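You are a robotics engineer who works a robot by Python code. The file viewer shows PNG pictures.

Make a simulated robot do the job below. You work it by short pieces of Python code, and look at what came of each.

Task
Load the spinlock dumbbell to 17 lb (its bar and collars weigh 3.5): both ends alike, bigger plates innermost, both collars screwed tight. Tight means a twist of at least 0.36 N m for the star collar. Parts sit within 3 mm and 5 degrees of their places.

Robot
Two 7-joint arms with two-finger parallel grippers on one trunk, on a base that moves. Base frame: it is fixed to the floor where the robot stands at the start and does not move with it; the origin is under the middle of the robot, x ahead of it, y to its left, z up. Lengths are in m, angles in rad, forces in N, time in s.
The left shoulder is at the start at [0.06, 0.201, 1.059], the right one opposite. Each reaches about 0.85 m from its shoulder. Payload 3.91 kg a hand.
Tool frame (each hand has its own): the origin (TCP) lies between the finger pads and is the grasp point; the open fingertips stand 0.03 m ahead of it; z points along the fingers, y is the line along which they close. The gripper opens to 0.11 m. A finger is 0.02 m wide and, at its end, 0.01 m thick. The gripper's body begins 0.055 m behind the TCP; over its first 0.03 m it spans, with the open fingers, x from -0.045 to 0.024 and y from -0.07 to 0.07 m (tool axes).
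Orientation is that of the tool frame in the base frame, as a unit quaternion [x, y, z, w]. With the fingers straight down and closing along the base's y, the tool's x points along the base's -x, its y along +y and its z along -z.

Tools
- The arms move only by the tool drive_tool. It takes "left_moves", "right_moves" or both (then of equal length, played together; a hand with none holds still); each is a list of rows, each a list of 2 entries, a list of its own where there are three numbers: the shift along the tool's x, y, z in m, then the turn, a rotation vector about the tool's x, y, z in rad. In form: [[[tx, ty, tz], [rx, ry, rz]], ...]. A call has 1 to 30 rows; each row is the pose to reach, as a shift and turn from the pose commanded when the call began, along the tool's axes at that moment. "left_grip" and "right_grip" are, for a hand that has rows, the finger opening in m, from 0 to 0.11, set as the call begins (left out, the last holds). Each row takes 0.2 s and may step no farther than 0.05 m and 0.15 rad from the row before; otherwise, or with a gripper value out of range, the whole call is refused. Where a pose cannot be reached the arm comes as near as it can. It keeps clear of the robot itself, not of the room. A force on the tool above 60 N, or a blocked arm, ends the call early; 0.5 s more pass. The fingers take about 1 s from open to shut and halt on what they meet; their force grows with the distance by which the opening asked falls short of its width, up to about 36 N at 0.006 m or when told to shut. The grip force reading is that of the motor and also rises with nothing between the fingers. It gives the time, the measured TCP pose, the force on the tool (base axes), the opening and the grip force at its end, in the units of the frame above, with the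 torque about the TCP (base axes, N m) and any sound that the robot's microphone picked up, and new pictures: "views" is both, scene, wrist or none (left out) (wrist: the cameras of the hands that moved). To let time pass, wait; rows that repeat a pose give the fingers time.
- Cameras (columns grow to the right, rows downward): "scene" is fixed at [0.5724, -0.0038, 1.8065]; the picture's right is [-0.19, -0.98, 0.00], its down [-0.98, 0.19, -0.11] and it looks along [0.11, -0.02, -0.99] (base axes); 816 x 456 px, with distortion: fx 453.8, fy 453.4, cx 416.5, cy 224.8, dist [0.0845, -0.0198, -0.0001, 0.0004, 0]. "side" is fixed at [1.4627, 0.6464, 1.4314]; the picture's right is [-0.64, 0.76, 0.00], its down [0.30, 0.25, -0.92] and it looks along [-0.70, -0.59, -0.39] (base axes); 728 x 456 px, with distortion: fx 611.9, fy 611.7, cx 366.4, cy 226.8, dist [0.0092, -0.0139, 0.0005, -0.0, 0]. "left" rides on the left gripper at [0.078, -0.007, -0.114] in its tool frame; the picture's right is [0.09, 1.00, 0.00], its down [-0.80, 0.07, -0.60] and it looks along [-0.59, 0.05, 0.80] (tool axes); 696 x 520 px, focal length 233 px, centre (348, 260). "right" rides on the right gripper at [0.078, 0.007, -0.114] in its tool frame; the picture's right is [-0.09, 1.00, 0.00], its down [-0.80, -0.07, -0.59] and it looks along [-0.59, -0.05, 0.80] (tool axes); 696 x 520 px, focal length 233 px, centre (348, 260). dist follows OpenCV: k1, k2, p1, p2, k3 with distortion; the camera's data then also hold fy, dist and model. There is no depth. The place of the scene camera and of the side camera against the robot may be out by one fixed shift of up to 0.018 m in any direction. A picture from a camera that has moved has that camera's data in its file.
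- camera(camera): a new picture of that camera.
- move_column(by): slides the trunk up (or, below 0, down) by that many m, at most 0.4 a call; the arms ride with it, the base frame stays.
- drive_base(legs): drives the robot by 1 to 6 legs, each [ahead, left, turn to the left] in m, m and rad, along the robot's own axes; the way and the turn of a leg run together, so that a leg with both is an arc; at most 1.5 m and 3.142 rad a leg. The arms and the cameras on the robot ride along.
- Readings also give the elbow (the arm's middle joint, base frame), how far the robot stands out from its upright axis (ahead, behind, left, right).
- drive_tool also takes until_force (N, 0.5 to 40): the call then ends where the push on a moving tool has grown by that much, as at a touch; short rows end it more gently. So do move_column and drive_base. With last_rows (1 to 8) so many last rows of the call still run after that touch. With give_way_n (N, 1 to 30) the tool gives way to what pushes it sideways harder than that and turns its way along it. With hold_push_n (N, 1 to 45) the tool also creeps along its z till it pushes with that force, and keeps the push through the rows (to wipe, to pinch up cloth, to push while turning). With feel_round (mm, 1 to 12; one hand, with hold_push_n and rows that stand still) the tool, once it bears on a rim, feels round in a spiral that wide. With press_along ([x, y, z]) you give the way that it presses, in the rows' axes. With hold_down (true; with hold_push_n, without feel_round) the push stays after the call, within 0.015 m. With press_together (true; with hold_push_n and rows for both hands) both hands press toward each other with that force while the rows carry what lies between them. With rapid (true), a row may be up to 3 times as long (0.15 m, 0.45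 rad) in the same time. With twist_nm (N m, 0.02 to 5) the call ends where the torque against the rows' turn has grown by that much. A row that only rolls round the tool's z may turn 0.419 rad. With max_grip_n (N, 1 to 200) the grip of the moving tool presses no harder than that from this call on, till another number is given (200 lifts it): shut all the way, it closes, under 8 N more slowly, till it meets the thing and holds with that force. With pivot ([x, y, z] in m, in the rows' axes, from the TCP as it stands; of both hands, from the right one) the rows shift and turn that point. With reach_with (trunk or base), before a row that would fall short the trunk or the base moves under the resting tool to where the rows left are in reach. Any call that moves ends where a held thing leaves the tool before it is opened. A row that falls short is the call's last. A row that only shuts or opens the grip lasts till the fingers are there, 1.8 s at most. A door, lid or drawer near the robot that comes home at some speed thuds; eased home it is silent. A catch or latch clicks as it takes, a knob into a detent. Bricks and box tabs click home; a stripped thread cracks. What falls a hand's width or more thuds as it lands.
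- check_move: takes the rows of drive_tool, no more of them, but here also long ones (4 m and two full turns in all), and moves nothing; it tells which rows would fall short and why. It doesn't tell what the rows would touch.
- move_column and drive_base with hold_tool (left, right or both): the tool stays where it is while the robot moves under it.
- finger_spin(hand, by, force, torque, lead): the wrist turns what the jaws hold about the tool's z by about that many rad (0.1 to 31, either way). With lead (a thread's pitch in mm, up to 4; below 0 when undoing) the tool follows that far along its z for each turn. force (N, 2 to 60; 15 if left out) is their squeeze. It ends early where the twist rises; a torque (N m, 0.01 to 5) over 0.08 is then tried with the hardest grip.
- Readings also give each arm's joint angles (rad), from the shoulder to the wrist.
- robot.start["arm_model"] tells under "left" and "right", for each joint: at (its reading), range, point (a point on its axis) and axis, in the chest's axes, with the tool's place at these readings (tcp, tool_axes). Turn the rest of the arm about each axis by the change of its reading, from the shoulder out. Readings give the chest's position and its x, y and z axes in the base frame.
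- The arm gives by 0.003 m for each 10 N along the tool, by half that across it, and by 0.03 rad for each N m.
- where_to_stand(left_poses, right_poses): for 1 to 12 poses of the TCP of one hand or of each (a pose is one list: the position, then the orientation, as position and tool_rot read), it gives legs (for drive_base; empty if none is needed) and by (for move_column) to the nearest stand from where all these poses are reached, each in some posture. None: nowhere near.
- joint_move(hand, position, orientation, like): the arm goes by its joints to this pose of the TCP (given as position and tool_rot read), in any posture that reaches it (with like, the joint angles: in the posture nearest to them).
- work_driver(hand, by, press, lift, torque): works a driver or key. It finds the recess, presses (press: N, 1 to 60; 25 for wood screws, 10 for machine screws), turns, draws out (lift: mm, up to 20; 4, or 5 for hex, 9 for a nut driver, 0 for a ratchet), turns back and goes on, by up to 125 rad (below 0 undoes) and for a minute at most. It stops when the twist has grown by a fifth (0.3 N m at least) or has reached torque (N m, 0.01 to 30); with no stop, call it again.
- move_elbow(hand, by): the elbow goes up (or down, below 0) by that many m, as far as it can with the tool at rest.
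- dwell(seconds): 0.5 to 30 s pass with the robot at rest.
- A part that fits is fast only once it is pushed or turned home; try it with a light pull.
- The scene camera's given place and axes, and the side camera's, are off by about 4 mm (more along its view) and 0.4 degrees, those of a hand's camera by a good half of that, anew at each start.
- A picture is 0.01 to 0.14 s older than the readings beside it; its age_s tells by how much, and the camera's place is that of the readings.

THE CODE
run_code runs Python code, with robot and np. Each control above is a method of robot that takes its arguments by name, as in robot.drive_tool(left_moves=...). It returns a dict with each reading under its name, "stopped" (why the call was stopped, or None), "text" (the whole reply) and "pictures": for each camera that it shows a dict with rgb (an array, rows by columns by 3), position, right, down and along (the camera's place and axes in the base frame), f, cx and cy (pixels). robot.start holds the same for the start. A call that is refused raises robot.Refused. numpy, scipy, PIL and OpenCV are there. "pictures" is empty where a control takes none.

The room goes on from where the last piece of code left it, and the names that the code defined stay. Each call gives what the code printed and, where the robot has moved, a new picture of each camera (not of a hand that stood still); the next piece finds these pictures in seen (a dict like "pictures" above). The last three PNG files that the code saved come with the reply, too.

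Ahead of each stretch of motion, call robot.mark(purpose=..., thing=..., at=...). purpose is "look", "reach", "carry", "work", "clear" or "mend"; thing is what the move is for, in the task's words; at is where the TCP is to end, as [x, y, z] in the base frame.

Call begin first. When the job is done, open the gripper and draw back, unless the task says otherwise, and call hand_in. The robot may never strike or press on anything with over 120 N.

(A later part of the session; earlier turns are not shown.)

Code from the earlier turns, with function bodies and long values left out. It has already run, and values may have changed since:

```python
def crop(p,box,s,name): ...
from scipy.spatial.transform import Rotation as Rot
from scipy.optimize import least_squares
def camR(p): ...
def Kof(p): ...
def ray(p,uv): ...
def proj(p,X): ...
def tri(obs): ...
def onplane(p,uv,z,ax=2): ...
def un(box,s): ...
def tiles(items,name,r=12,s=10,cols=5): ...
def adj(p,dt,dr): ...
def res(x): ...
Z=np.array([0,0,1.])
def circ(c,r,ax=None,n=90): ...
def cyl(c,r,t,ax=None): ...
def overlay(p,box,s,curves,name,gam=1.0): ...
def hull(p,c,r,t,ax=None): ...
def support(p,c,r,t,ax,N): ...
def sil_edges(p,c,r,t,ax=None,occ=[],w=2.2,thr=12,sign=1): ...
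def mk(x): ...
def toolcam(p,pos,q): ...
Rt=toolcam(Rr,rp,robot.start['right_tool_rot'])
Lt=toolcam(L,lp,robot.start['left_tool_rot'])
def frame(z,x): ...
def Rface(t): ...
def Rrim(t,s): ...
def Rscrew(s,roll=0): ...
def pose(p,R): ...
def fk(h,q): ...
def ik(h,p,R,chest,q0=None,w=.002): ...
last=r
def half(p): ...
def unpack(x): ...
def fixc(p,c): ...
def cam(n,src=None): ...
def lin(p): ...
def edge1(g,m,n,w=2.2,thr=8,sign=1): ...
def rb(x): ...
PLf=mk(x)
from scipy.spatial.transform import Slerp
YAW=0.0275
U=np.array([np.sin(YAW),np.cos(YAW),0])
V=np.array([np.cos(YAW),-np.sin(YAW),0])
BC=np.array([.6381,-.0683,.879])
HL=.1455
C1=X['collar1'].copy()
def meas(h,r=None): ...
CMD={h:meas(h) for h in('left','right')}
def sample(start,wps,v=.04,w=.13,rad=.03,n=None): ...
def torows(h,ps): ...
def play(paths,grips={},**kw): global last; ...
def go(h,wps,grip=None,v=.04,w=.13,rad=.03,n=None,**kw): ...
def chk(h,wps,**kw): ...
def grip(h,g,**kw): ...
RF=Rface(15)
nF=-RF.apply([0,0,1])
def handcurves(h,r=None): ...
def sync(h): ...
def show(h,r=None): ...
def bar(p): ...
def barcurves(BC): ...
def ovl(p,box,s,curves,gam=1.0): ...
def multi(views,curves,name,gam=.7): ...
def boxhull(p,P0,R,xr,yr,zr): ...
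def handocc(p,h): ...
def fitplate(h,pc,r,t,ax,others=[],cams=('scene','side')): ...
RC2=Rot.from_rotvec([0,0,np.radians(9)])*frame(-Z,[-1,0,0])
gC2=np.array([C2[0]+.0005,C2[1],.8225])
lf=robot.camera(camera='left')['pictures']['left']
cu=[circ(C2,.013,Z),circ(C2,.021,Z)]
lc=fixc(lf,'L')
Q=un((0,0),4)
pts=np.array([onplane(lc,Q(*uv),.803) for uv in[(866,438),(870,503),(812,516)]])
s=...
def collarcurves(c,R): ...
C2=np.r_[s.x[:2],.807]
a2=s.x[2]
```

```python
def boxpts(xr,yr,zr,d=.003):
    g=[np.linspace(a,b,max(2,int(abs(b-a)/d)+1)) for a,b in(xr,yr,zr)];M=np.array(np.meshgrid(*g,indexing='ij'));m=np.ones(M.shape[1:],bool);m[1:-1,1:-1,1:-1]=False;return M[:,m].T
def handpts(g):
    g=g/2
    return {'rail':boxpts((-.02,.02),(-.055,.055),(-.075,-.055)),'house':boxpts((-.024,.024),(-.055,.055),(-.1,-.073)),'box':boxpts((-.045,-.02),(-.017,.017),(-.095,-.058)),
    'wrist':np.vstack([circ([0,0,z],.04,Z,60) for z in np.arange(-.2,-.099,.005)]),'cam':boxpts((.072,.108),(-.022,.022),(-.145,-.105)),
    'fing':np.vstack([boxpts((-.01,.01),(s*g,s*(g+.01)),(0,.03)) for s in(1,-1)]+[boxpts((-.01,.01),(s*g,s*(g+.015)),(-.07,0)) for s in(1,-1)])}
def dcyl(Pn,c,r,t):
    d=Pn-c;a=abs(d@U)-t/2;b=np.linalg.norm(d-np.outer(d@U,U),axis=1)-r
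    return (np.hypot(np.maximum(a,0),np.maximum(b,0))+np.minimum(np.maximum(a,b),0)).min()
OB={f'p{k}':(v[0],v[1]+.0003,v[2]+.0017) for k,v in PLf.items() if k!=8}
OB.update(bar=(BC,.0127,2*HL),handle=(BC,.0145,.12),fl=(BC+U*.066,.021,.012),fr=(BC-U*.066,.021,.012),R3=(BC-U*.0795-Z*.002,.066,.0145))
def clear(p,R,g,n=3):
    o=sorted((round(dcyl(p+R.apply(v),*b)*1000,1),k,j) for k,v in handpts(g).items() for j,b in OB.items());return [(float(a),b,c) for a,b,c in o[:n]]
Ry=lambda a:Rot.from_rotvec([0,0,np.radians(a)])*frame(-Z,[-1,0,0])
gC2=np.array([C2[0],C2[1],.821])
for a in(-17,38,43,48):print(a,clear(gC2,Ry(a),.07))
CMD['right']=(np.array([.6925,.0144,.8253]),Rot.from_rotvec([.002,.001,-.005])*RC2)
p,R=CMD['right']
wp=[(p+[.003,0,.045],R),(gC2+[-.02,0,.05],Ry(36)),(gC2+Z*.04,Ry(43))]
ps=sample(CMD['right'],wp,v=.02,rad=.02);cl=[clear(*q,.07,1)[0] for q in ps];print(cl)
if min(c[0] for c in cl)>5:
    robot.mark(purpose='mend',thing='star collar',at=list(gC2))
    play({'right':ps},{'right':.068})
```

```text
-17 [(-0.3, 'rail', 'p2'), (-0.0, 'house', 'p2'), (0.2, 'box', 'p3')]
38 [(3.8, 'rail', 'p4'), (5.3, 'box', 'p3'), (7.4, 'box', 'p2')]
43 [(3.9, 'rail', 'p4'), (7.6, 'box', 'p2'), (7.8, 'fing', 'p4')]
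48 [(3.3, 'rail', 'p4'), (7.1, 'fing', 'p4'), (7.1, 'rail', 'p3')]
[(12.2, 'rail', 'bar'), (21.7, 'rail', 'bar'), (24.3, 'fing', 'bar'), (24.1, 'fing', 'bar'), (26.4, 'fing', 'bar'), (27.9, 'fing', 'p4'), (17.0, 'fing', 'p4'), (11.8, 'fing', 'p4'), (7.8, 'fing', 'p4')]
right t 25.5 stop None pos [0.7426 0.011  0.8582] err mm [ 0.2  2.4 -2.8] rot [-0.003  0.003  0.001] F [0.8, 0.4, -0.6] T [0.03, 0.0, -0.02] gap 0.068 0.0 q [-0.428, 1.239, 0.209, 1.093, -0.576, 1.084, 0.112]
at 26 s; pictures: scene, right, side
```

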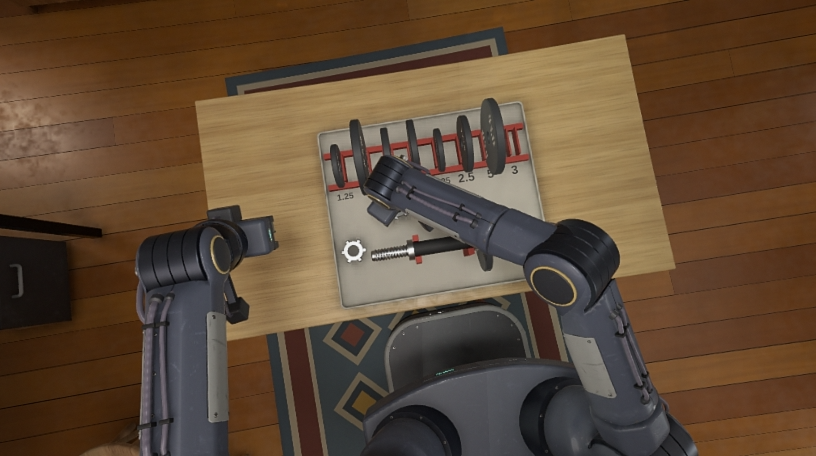

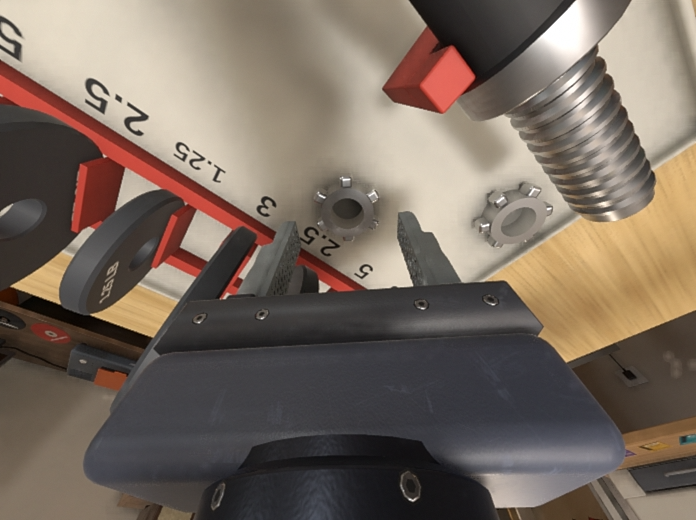

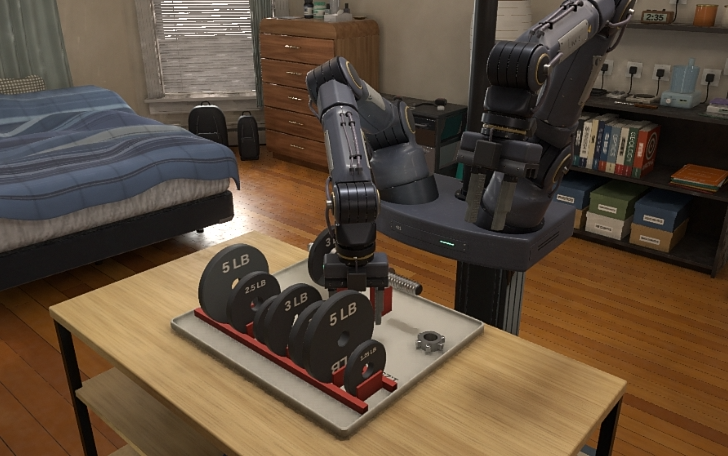

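```python
rr=robot.camera(camera='right');print(rr['text']);print(last['pictures'].keys())
R6=rr['pictures']['right'];print(R6['position'],seen['right']['position'])
def tcp_from_cam(p,h):
    T=Rt if h=='right' else Lt
    M=camR(p).T@camR(T);return np.array(p['position'])-M@np.array([.078,.0068*(1 if h=='right' else -1),-.114]),Rot.from_matrix(M)
print(tcp_from_cam(R6,'right')[0])
cu=collarcurves(C2,Rot.from_rotvec(Z*a2))+[circ(C2-Z*.018,.013,Z),circ(C2-Z*.018,.021,Z)]+collarcurves(C1,Rot.from_rotvec(Z*np.radians(25.4)))
overlay(half(R6),(270,160,430,270),8,cu,'a.png',.8)
crop(R6,(300,165,400,255),11,'b.png')
lf=robot.camera(camera='left')['pictures']['left']
overlay(fixc(lf,'L'),(110,40,300,220),6,cu,'c.png',.6)
```

```text
taken
dict_keys([])
[ 0.6792 -0.0372  0.9739] [ 0.6792 -0.0372  0.9739]
[0.7404 0.0103 0.8593]
at 26 s; pictures: a.png, b.png, c.png
```

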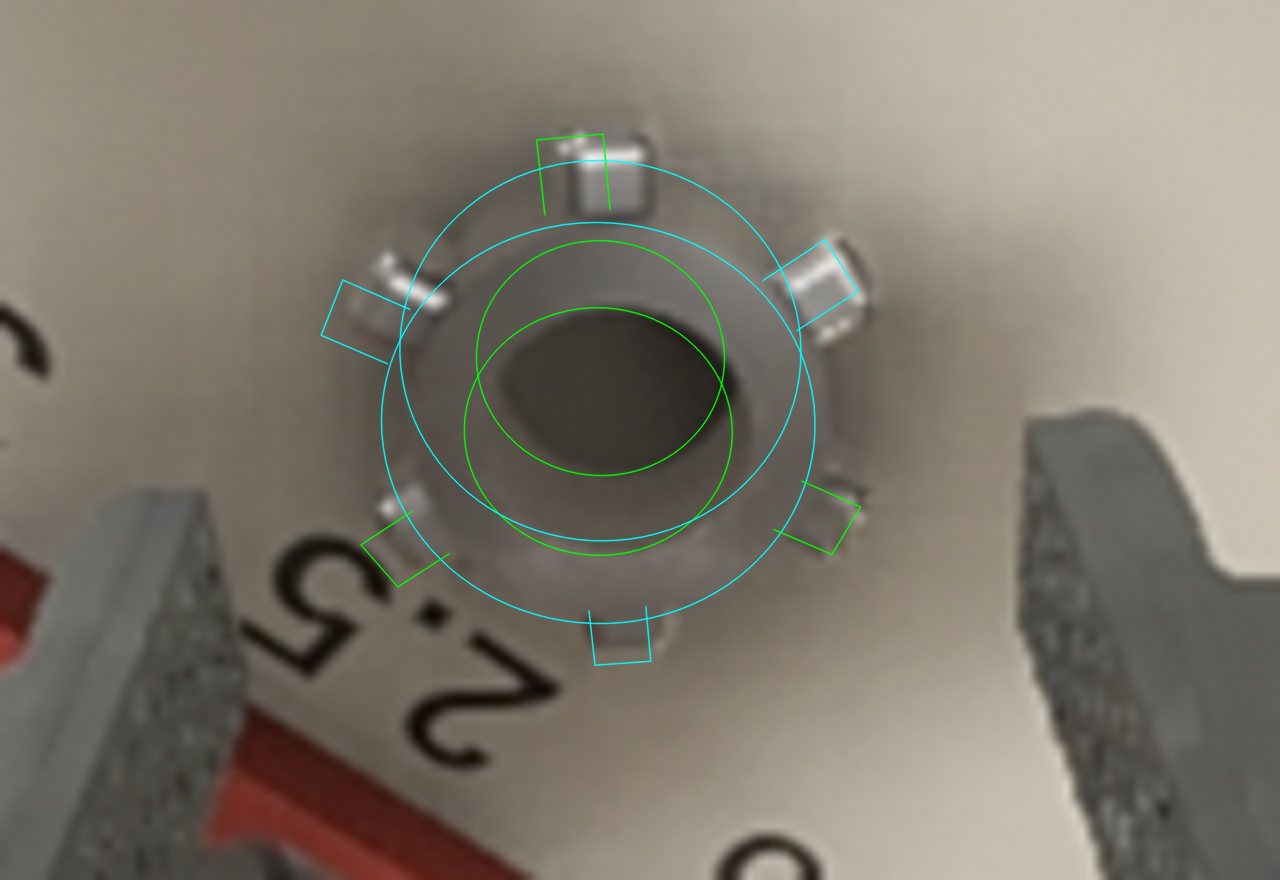

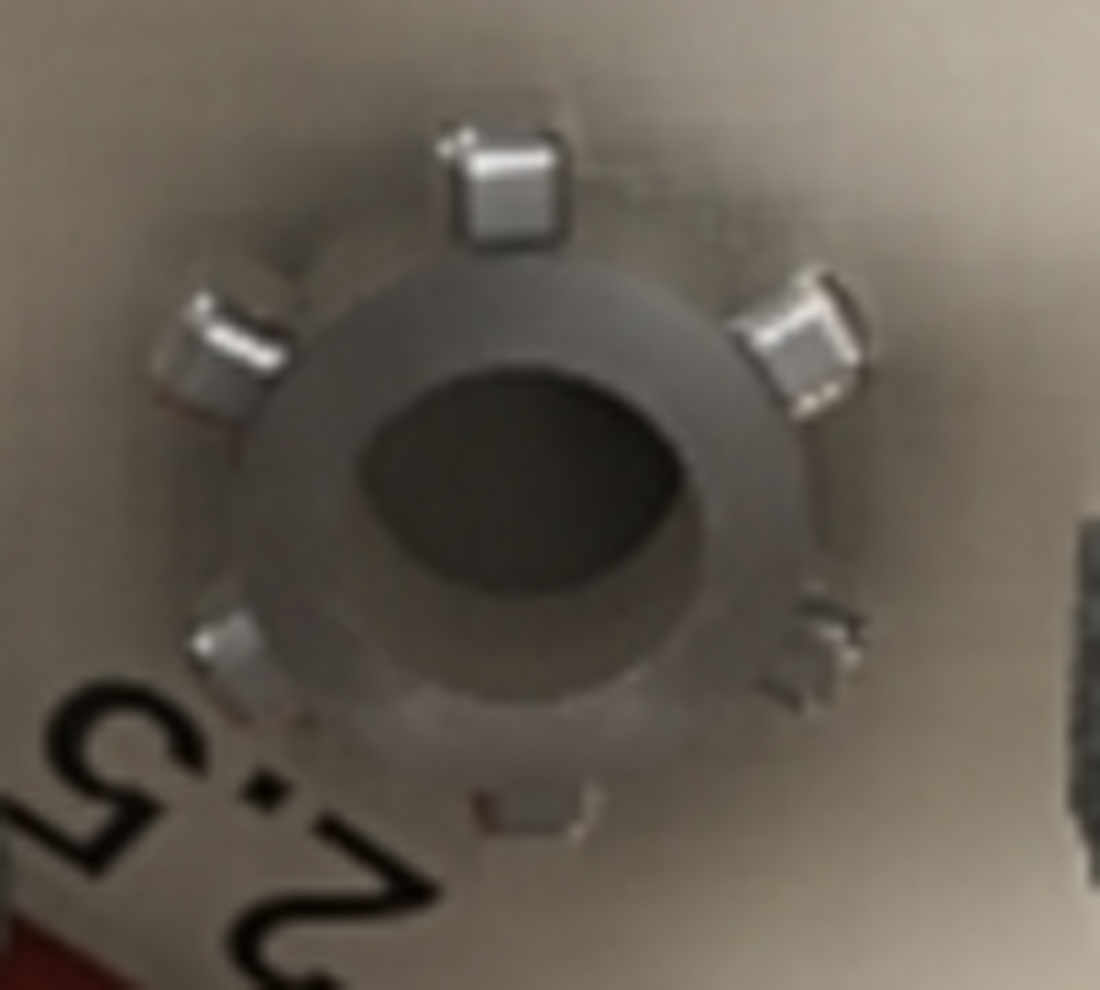

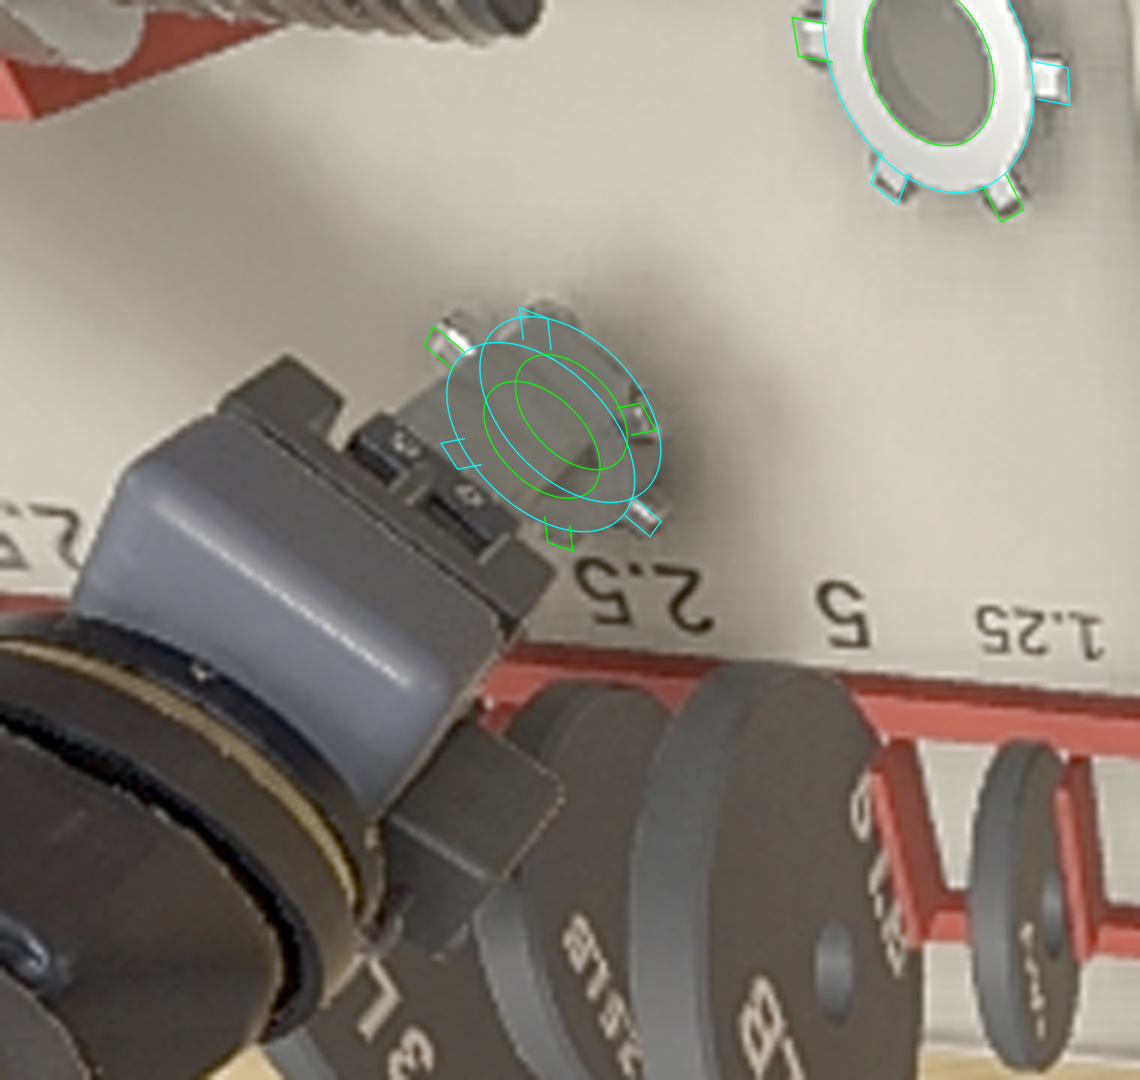

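```python
Qb=un((300,165),11)
c=onplane(half(R6),Qb(522,538),.807);print(c)
C2=np.array([c[0],c[1],.807]);gC2=np.array([C2[0],C2[1],.821])
print(clear(gC2,Ry(39),.068))
go('right',[(gC2+Z*.03,Ry(39)),(gC2,Ry(39))],v=.005,until_force=5)
```

```text
[0.7407 0.01   0.807 ]
[(5.9, 'rail', 'p4'), (7.0, 'box', 'p2'), (8.0, 'box', 'p3')]
right t 27.9 stop None pos [0.7394 0.0108 0.82  ] err mm [-1.3  0.8 -1. ] rot [ 0.001  0.003 -0.002] F [0.0, 0.3, -0.1] T [0.02, 0.03, -0.02] gap 0.068 0.1 q [-0.422, 1.304, 0.176, 1.094, -0.574, 1.005, 0.185]
at 28 s; pictures: scene, right, side
```

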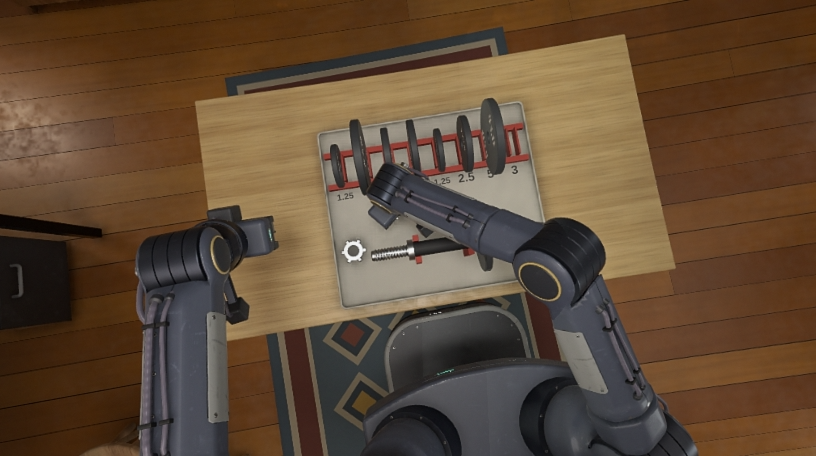

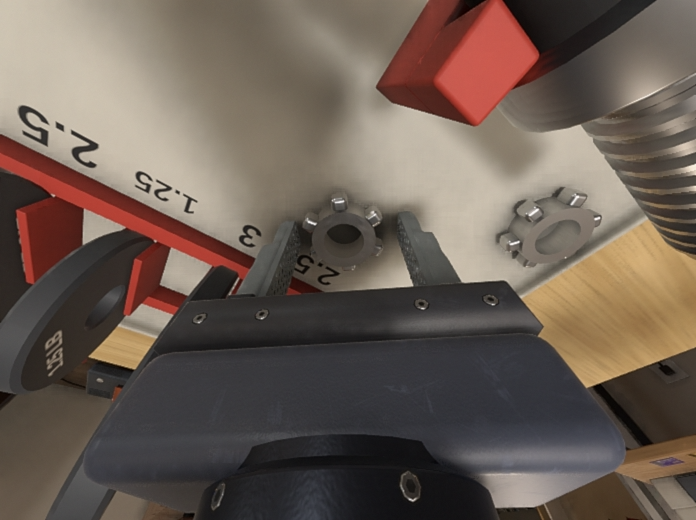

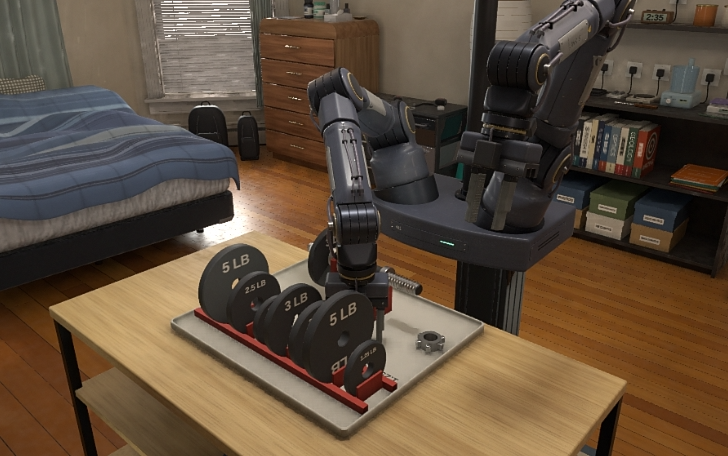

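```python
grip('right',0.0,max_grip_n=7)
R7=robot.camera(camera='right')['pictures']['right']
p,R=tcp_from_cam(R7,'right');print(p)
overlay(half(R7),(270,170,430,300),8,collarcurves(p+R.apply([0,0,p[2]-.807]),R*Rot.from_rotvec([np.pi,0,0]))+handcurves('right'),'a.png',.7)
```

```text
right t 29.4 stop None pos [0.7395 0.0104 0.8202] err mm [-1.2  0.4 -0.8] rot [ 0.001  0.004 -0.002] F [0.3, 0.1, 2.0] T [0.06, 0.0, -0.04] gap 0.0533 4.4 q [-0.422, 1.306, 0.176, 1.093, -0.572, 1.007, 0.183]
    {'left_mean force': [-0.05, -0.04, -0.19], 'right_mean force': [0.19, -0.19, 0.26]}
[0.7393 0.0103 0.8194]
at 29 s; pictures: scene, right, side, a.png
```

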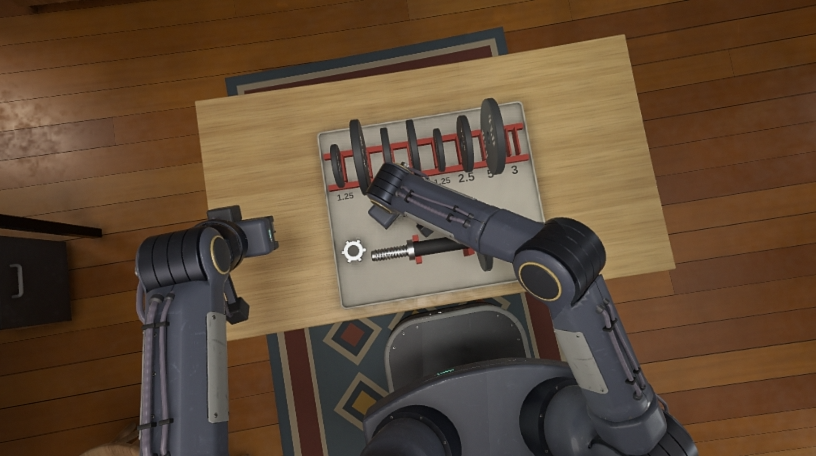

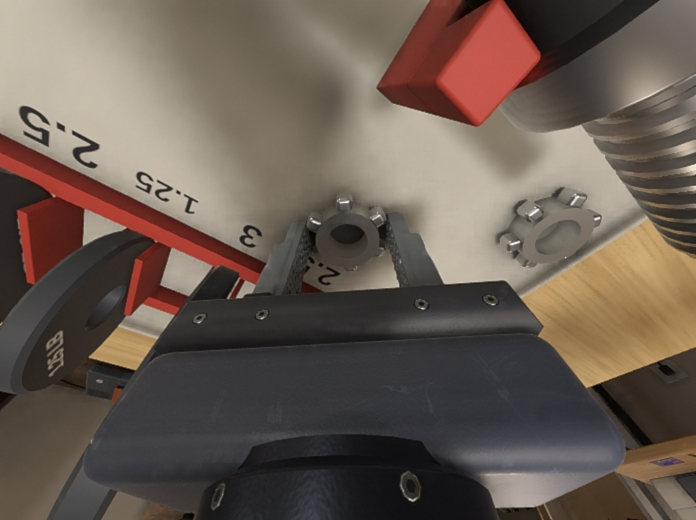

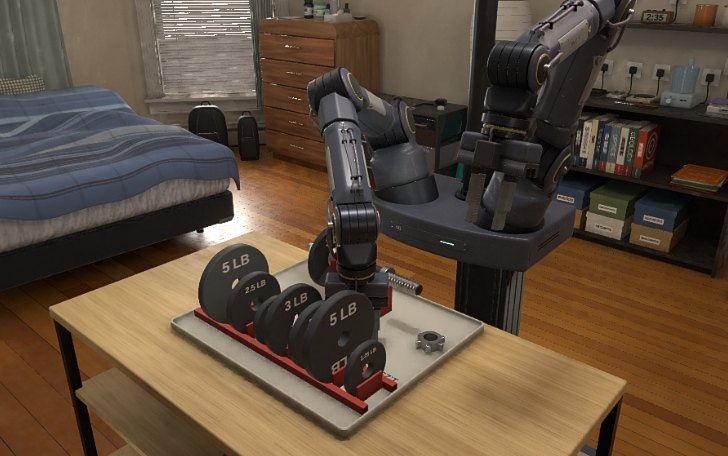

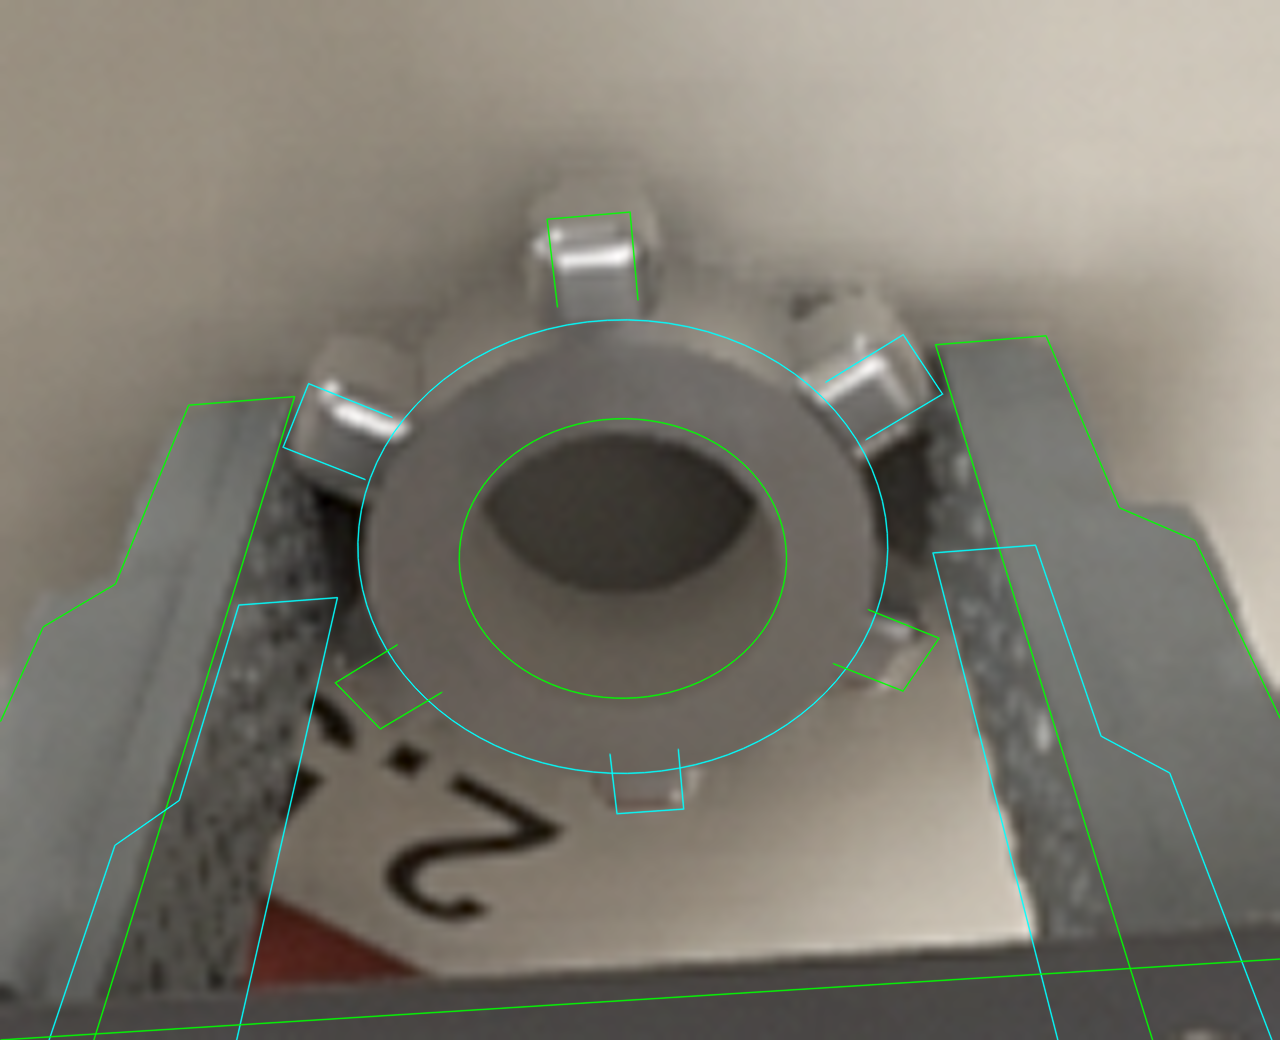

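```python
play({'right':[CMD['right']]*3},{'right':0.0},max_grip_n=14)
R8=robot.camera(camera='right')['pictures']['right']
p,R=tcp_from_cam(R8,'right');print(p)
overlay(half(R8),(270,170,430,300),8,collarcurves(p+R.apply([0,0,p[2]-.807]),R*Rot.from_rotvec([np.pi,0,0]))+handcurves('right'),'a.png',.7)
```

```text
right t 30.1 stop None pos [0.7395 0.0104 0.8201] err mm [-1.2  0.4 -0.9] rot [ 0.003  0.003 -0.004] F [1.7, -0.2, 2.0] T [0.0, 0.02, 0.04] gap 0.053 13.0 q [-0.421, 1.306, 0.176, 1.093, -0.572, 1.007, 0.182]
    {'left_mean force': [-0.16, 0.25, -0.03], 'right_mean force': [1.55, -0.17, 1.73]}
[0.7394 0.0102 0.8194]
at 30 s; pictures: scene, side, a.png
```

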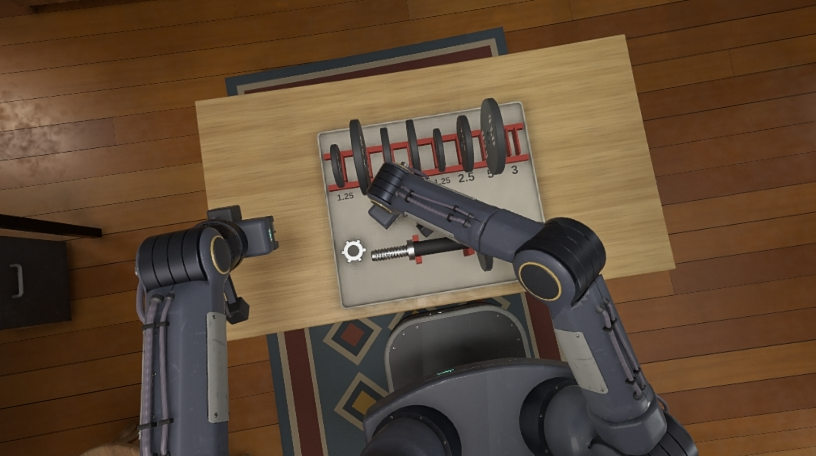

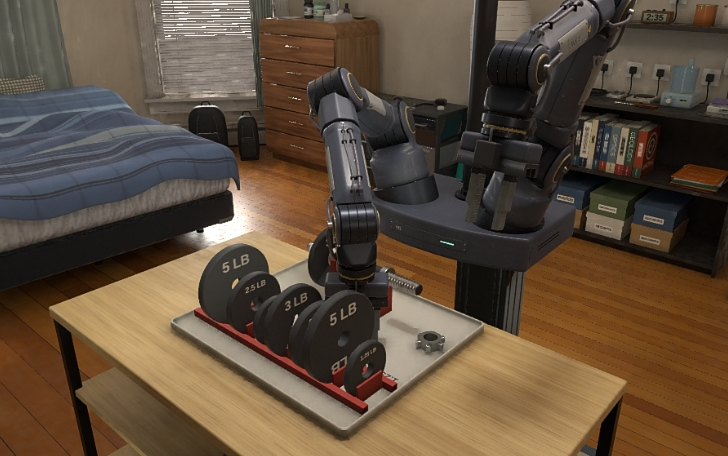

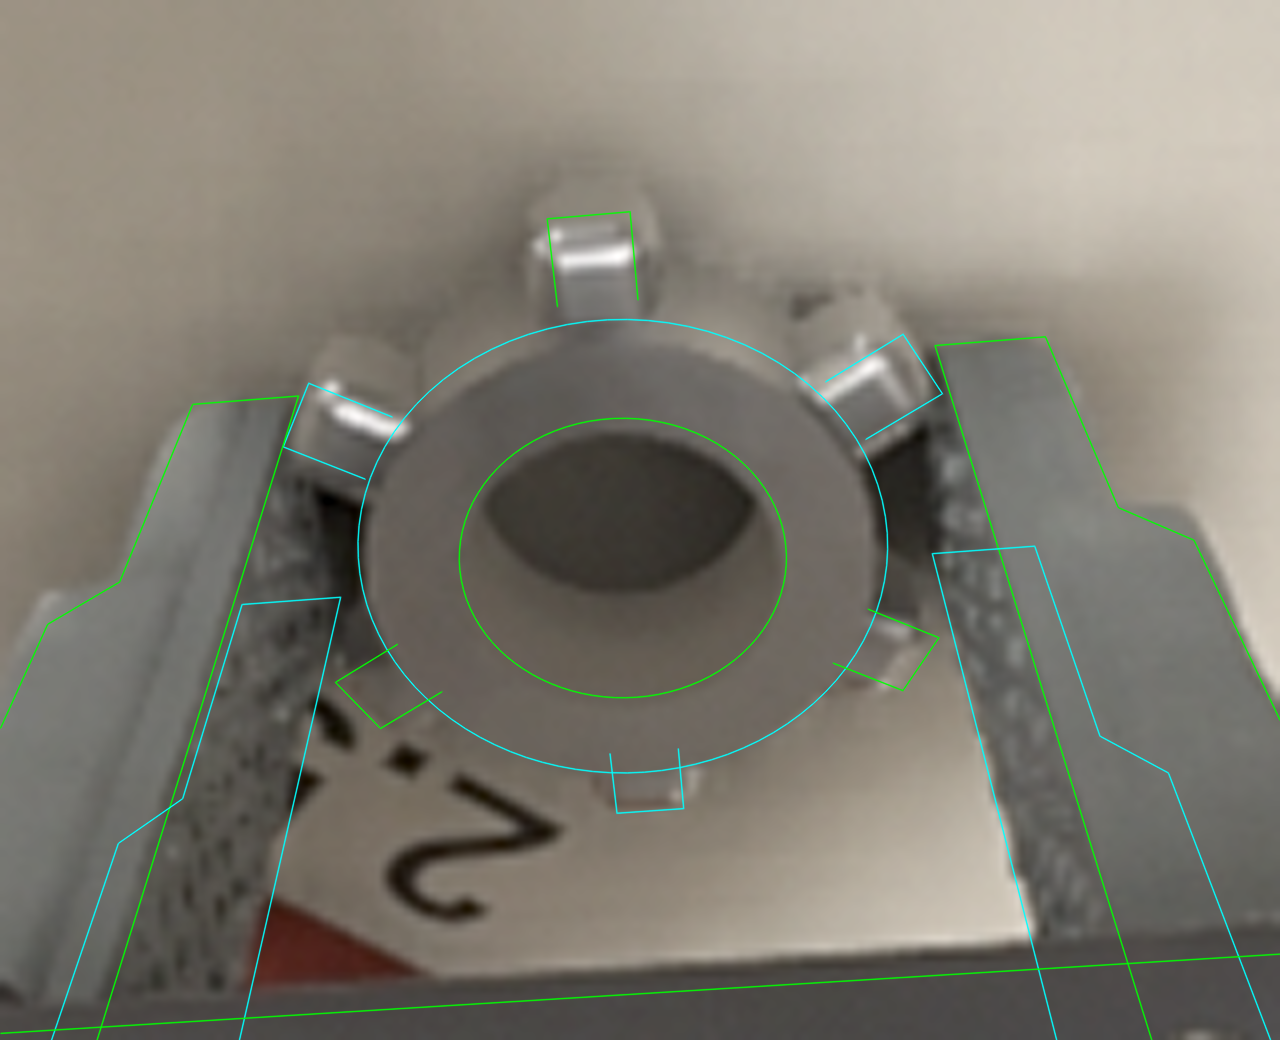

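```python
p,R=CMD['right']
RW=Rscrew(-1,-90);pW=BC-U*.335+Z*.03
mid=lambda f:Slerp([0,1],Rot.concatenate([R,RW]))(f)
wp=[(p+[-.008,0,.05],R),(p+[-.025,0,.185],R),(np.array([.67,-.17,1.02]),mid(.45)),(np.array([.635,-.34,1.0]),mid(.85)),(pW,RW)]
ps=sample(CMD['right'],wp,v=.035,rad=.04);print(len(ps),[clear(*q,.053,1)[0] for q in ps])
t=robot.check_move(right_moves=torows('right',ps))['text'];print(t)
if 'every row' in t:
    robot.mark(purpose='carry',thing='star collar',at=list(pW))
    play({'right':ps})
```

```text
22 [(9.7, 'box', 'p2'), (18.5, 'box', 'p2'), (28.6, 'fing', 'p4'), (38.2, 'fing', 'p4'), (55.5, 'fing', 'p4'), (74.3, 'fing', 'p4'), (85.9, 'fing', 'fl'), (91.5, 'fing', 'fl'), (69.3, 'fing', 'R3'), (49.7, 'fing', 'R3'), (39.8, 'fing', 'R3'), (38.4, 'fing', 'R3'), (49.3, 'fing', 'R3'), (66.8, 'fing', 'R3'), (79.1, 'fing', 'bar'), (90.1, 'fing', 'bar'), (106.7, 'fing', 'bar'), (119.7, 'fing', 'bar'), (129.4, 'fing', 'bar'), (141.4, 'fing', 'bar'), (153.4, 'fing', 'bar'), (159.5, 'fing', 'bar')]
every row is in reach
right t 35.5 stop None pos [ 0.6286 -0.4019  0.9076] err mm [-0.3  1.3 -1.4] rot [ 0.003  0.003 -0.001] F [-0.6, 0.2, -0.8] T [-0.05, -0.03, -0.02] gap 0.0531 13.1 q [1.105, 1.052, 0.522, 1.391, 0.464, 1.604, -0.796]
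at 36 s; pictures: scene, right, side
```

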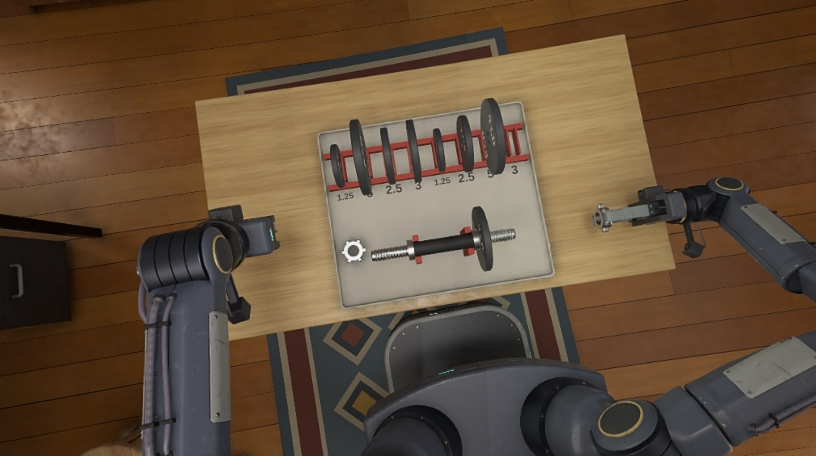

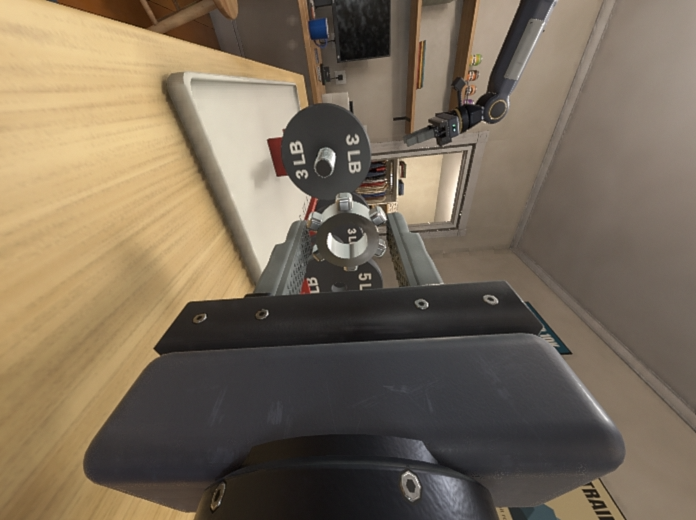

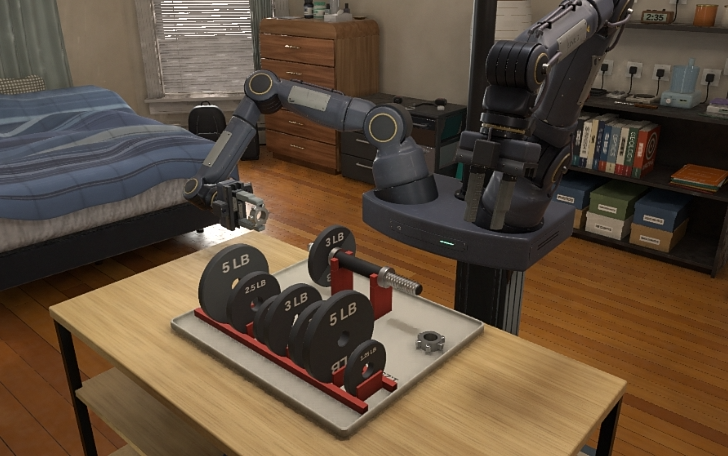

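```python
cu=sum([cyl(*PLf[k]) for k in range(1,8)],[])+barcurves(BC)
overlay(cam('scene'),(320,90,540,280),6,cu,'a.png',.8)
g4=PLf[4][0]+Z*.047+nF*.011+[0,-.0005,0]
wp=[(g4+Z*.10+[-.01,.02,0],RF),(g4+Z*.05,RF)]
ps=sample(CMD['left'],wp,v=.035,rad=.04)+sample(wp[-1],[(g4,RF)],v=.018)
cl=[clear(*q,.036,1)[0] for q in ps];print(cl)
t=robot.check_move(left_moves=torows('left',ps))['text'];print(t)
if 'every row' in t and min(c[0] for c in cl)>6:
    robot.mark(purpose='reach',thing='3 lb plate',at=list(g4))
    play({'left':ps})
    if not last['stopped']:grip('left',0.0)
```

```text
[(194.9, 'fing', 'p2'), (170.5, 'fing', 'p2'), (141.7, 'fing', 'p2'), (115.9, 'fing', 'p2'), (95.4, 'fing', 'p2'), (80.9, 'fing', 'p2'), (67.5, 'fing', 'p2'), (55.1, 'fing', 'p2'), (55.0, 'fing', 'p2'), (43.7, 'fing', 'p4'), (22.8, 'fing', 'p4'), (14.7, 'fing', 'p4'), (11.2, 'fing', 'p4'), (10.3, 'fing', 'p4'), (10.3, 'fing', 'p4'), (10.3, 'fing', 'p4'), (10.3, 'fing', 'p4')]
every row is in reach
left t 40.1 stop None pos [ 0.8392 -0.0478  0.9211] err mm [-1.9 -1.8  1.5] rot [-0.    -0.003 -0.003] F [-0.4, -0.1, -0.6] T [0.0, -0.01, 0.0] gap 0.0354 0.0 q [-0.354, 1.021, -0.061, 1.166, -0.468, 0.855, 0.539]
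left t 40.9 stop None pos [ 0.8395 -0.0471  0.9207] err mm [-1.6 -1.1  1.1] rot [ 0.004 -0.001 -0.002] F [-0.2, 3.0, 0.6] T [0.19, -0.03, 0.04] gap 0.0145 35.9 q [-0.356, 1.023, -0.063, 1.164, -0.469, 0.86, 0.539]
    {'left_mean force': [-0.13, 0.7, 0.3], 'right_mean force': [-0.07, -0.08, -1.58]}
at 41 s; pictures: scene, left, side, a.png
```

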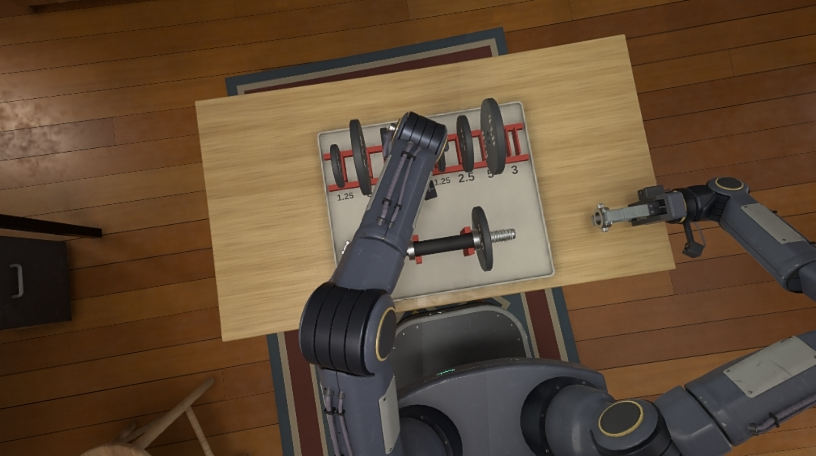

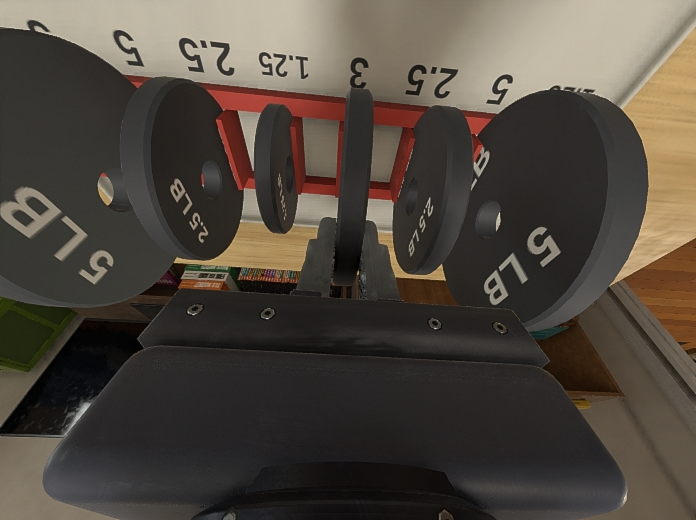

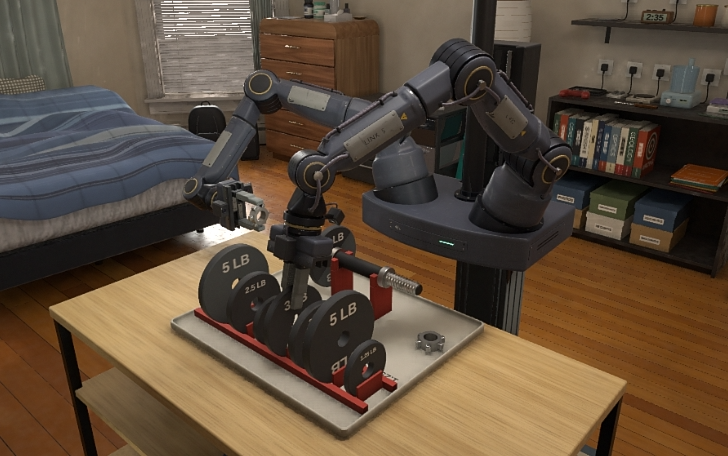

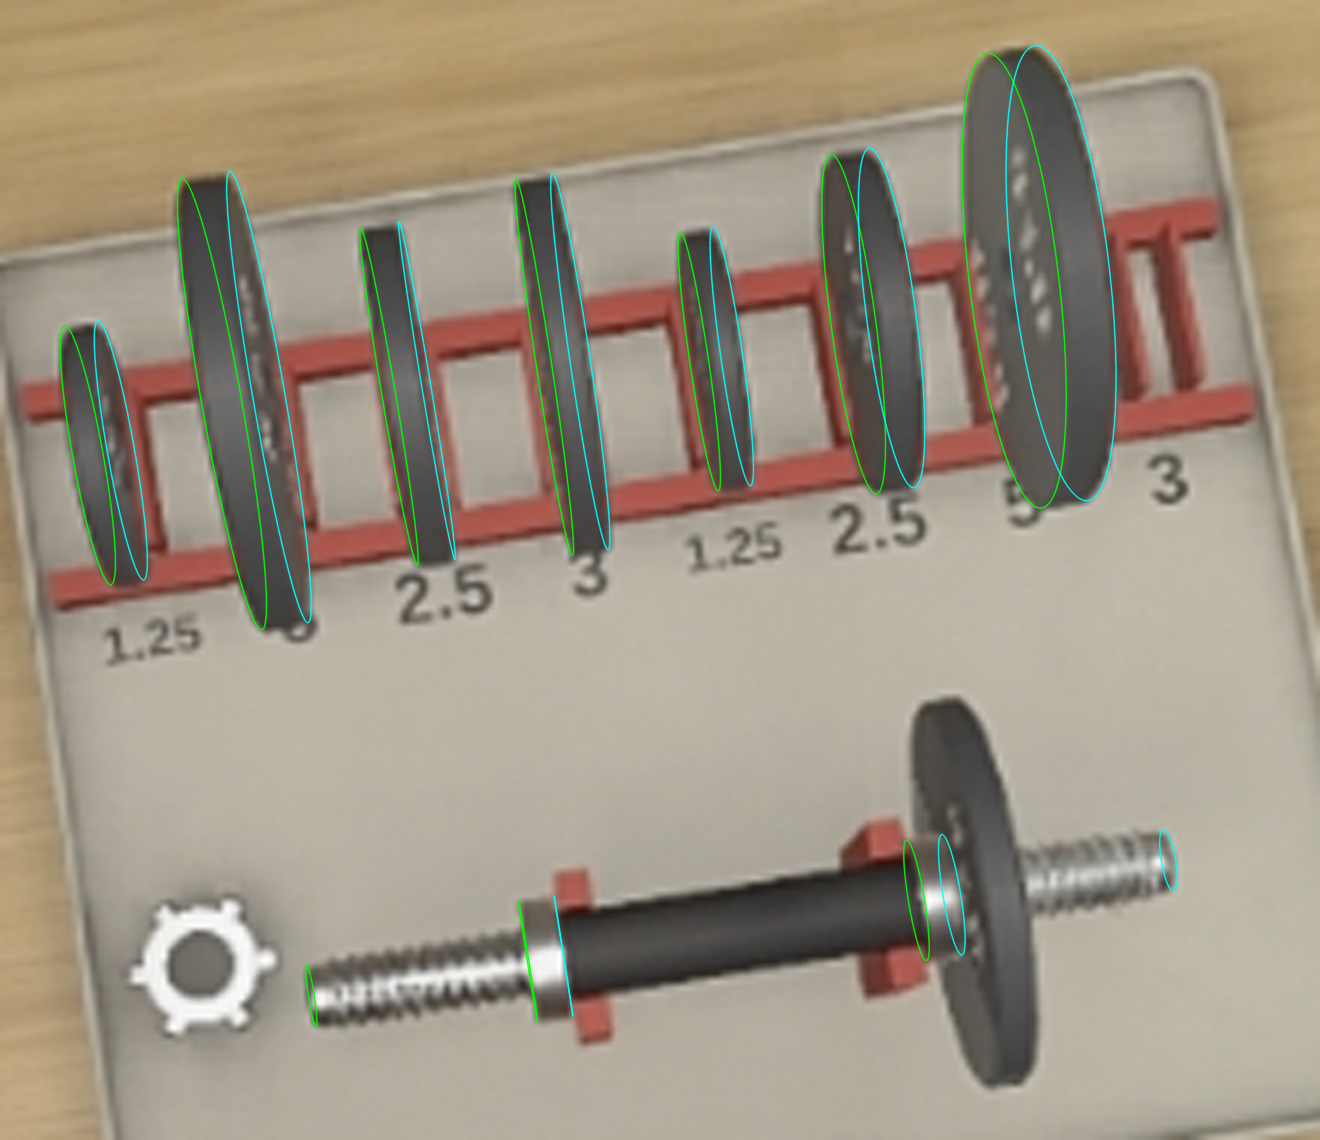

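```python
OB.pop('p4')
def platepts(r,t):return np.vstack([circ([0,s*t/2,0],rr,[0,1,0],80) for s in(1,-1) for rr in np.linspace(.0145,r,10)])
def clearheld(p,R,held,r,t,Rp=None):
    c=p+R.apply(held);Pn=c+Rot.from_rotvec(-Z*YAW).apply(platepts(r,t))
    o=sorted((round(dcyl(Pn,*b)*1000,1),j) for j,b in OB.items());return float(o[0][0]),o[0][1]
def carry(h,cw,R,held,r,t,thing,at,v=.03,rad=.035,skip=2):
    wp=[(np.array(c)-R.apply(held),R) for c in cw]
    ps=sample(CMD[h],wp,v=v,rad=rad);cl=[min(clearheld(*q,held,r,t),clear(*q,last[h+'_finger_gap'],1)[0]) for q in ps];print(len(ps),cl)
    tx=robot.check_move(**{h+'_moves':torows(h,ps)})['text'];print(tx)
    if 'every row' in tx and min(c[0] for c in cl[skip:])>5:
        robot.mark(purpose='carry',thing=thing,at=list(at-R.apply(held)));play({h:ps});return True
p,R=meas('left');held=R.inv().apply(PLf[4][0]-p);held[1]=0;print(held)
c0=CMD['left'][0]+RF.apply(held)
carry('left',[c0+Z*.06,BC+V*.06+U*.05+Z*.105,BC+U*.168+Z*.10,BC+U*.162+Z*.001],RF,held,.066,.0145,'3 lb plate',BC+U*.0795)
```

```text
[0.011  0.     0.0578]
17 [(29.1, 'fing', 'p3'), (31.3, 'fing', 'p3'), (39.0, 'p3'), (35.6, 'p3'), (31.5, 'p3'), (28.2, 'p3'), (40.3, 'p3'), (34.7, 'fl'), (28.6, 'fl'), (27.7, 'fl'), (26.0, 'bar'), (21.6, 'bar'), (13.0, 'bar'), (13.0, 'bar'), (11.2, 'bar'), (9.9, 'bar'), (9.3, 'bar')]
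every row is in reach
left t 44.7 stop None pos [0.6375 0.0949 0.9384] err mm [-0.7  1.1 -0.3] rot [ 0.002  0.001 -0.003] F [0.8, -0.7, -13.7] T [0.01, 0.02, 0.03] gap 0.0145 35.7 q [-0.328, 0.398, -0.216, 2.107, -0.616, 0.497, 0.581]
at 45 s; pictures: scene, left, side
```

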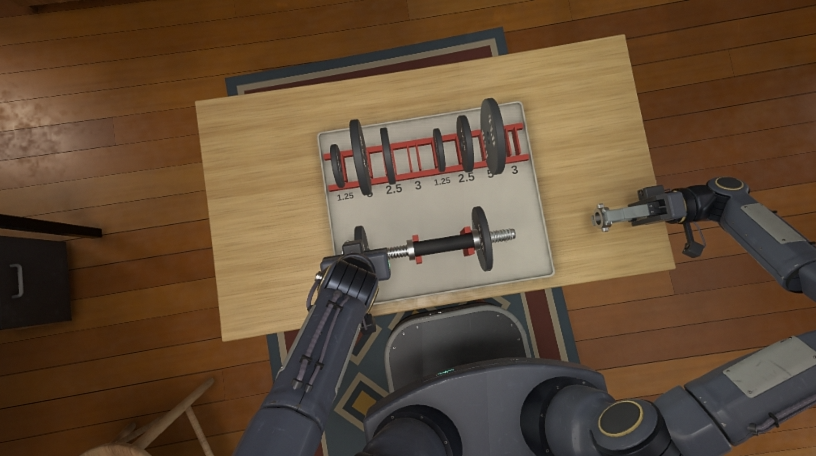

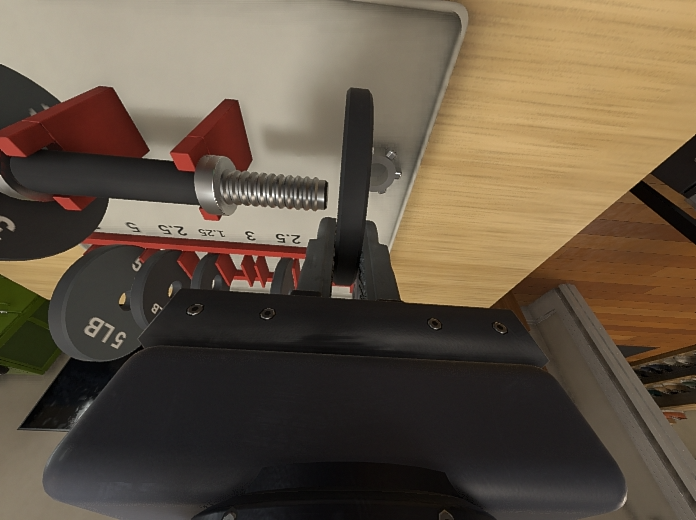

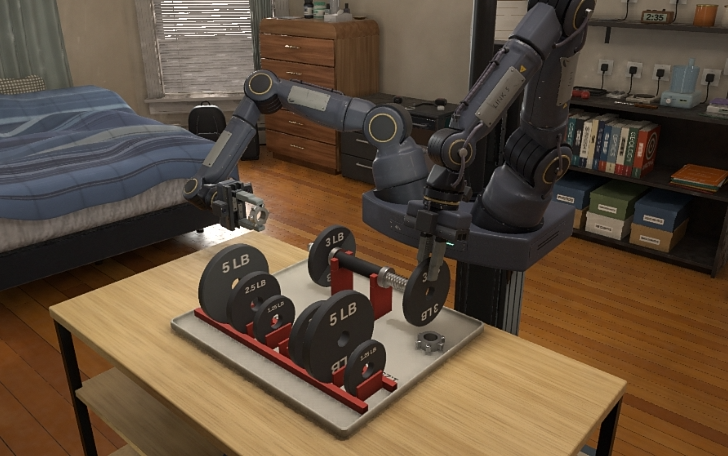

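```python
def inspect(h,held,r,t,axt=(0,1,0),others=()):
    p,R=meas(h);pc=p+R.apply(held);ax=R.apply(axt);print('cam tcp',tcp_from_cam(seen[h],h)[0],p,'axis',ax@V,ax[2])
    c=fitplate(h,pc,r-.0005,t-.0017,ax,others=[v for k,v in OB.items() if k[0] in'pLR'])
    cu=cyl(c,r,t,ax)+cyl(c,.0145,t,ax)+barcurves(BC)
    multi([(cam('side'),pc,42,8),(cam('scene'),pc,42,8)],cu,'a.png');multi([(half(seen[h]),pc,125,4)],cu,'b.png');return c,pc
c,pc=inspect('left',held,.066,.0145)
```

```text
cam tcp [0.6368 0.0936 0.9386] [0.6375 0.0949 0.9384] axis 0.0025183570025729624 0.0019195221810896041
fit [ -1.7638 161.884    1.978 ] r 0.0651 model [ -0.7702 163.2236   0.6968] n [24, 62] rms 0.25
a.png origin 385 250 scale 8
a.png origin 321 215 scale 8
b.png origin 225 73 scale 4
at 45 s; pictures: a.png, b.png
```

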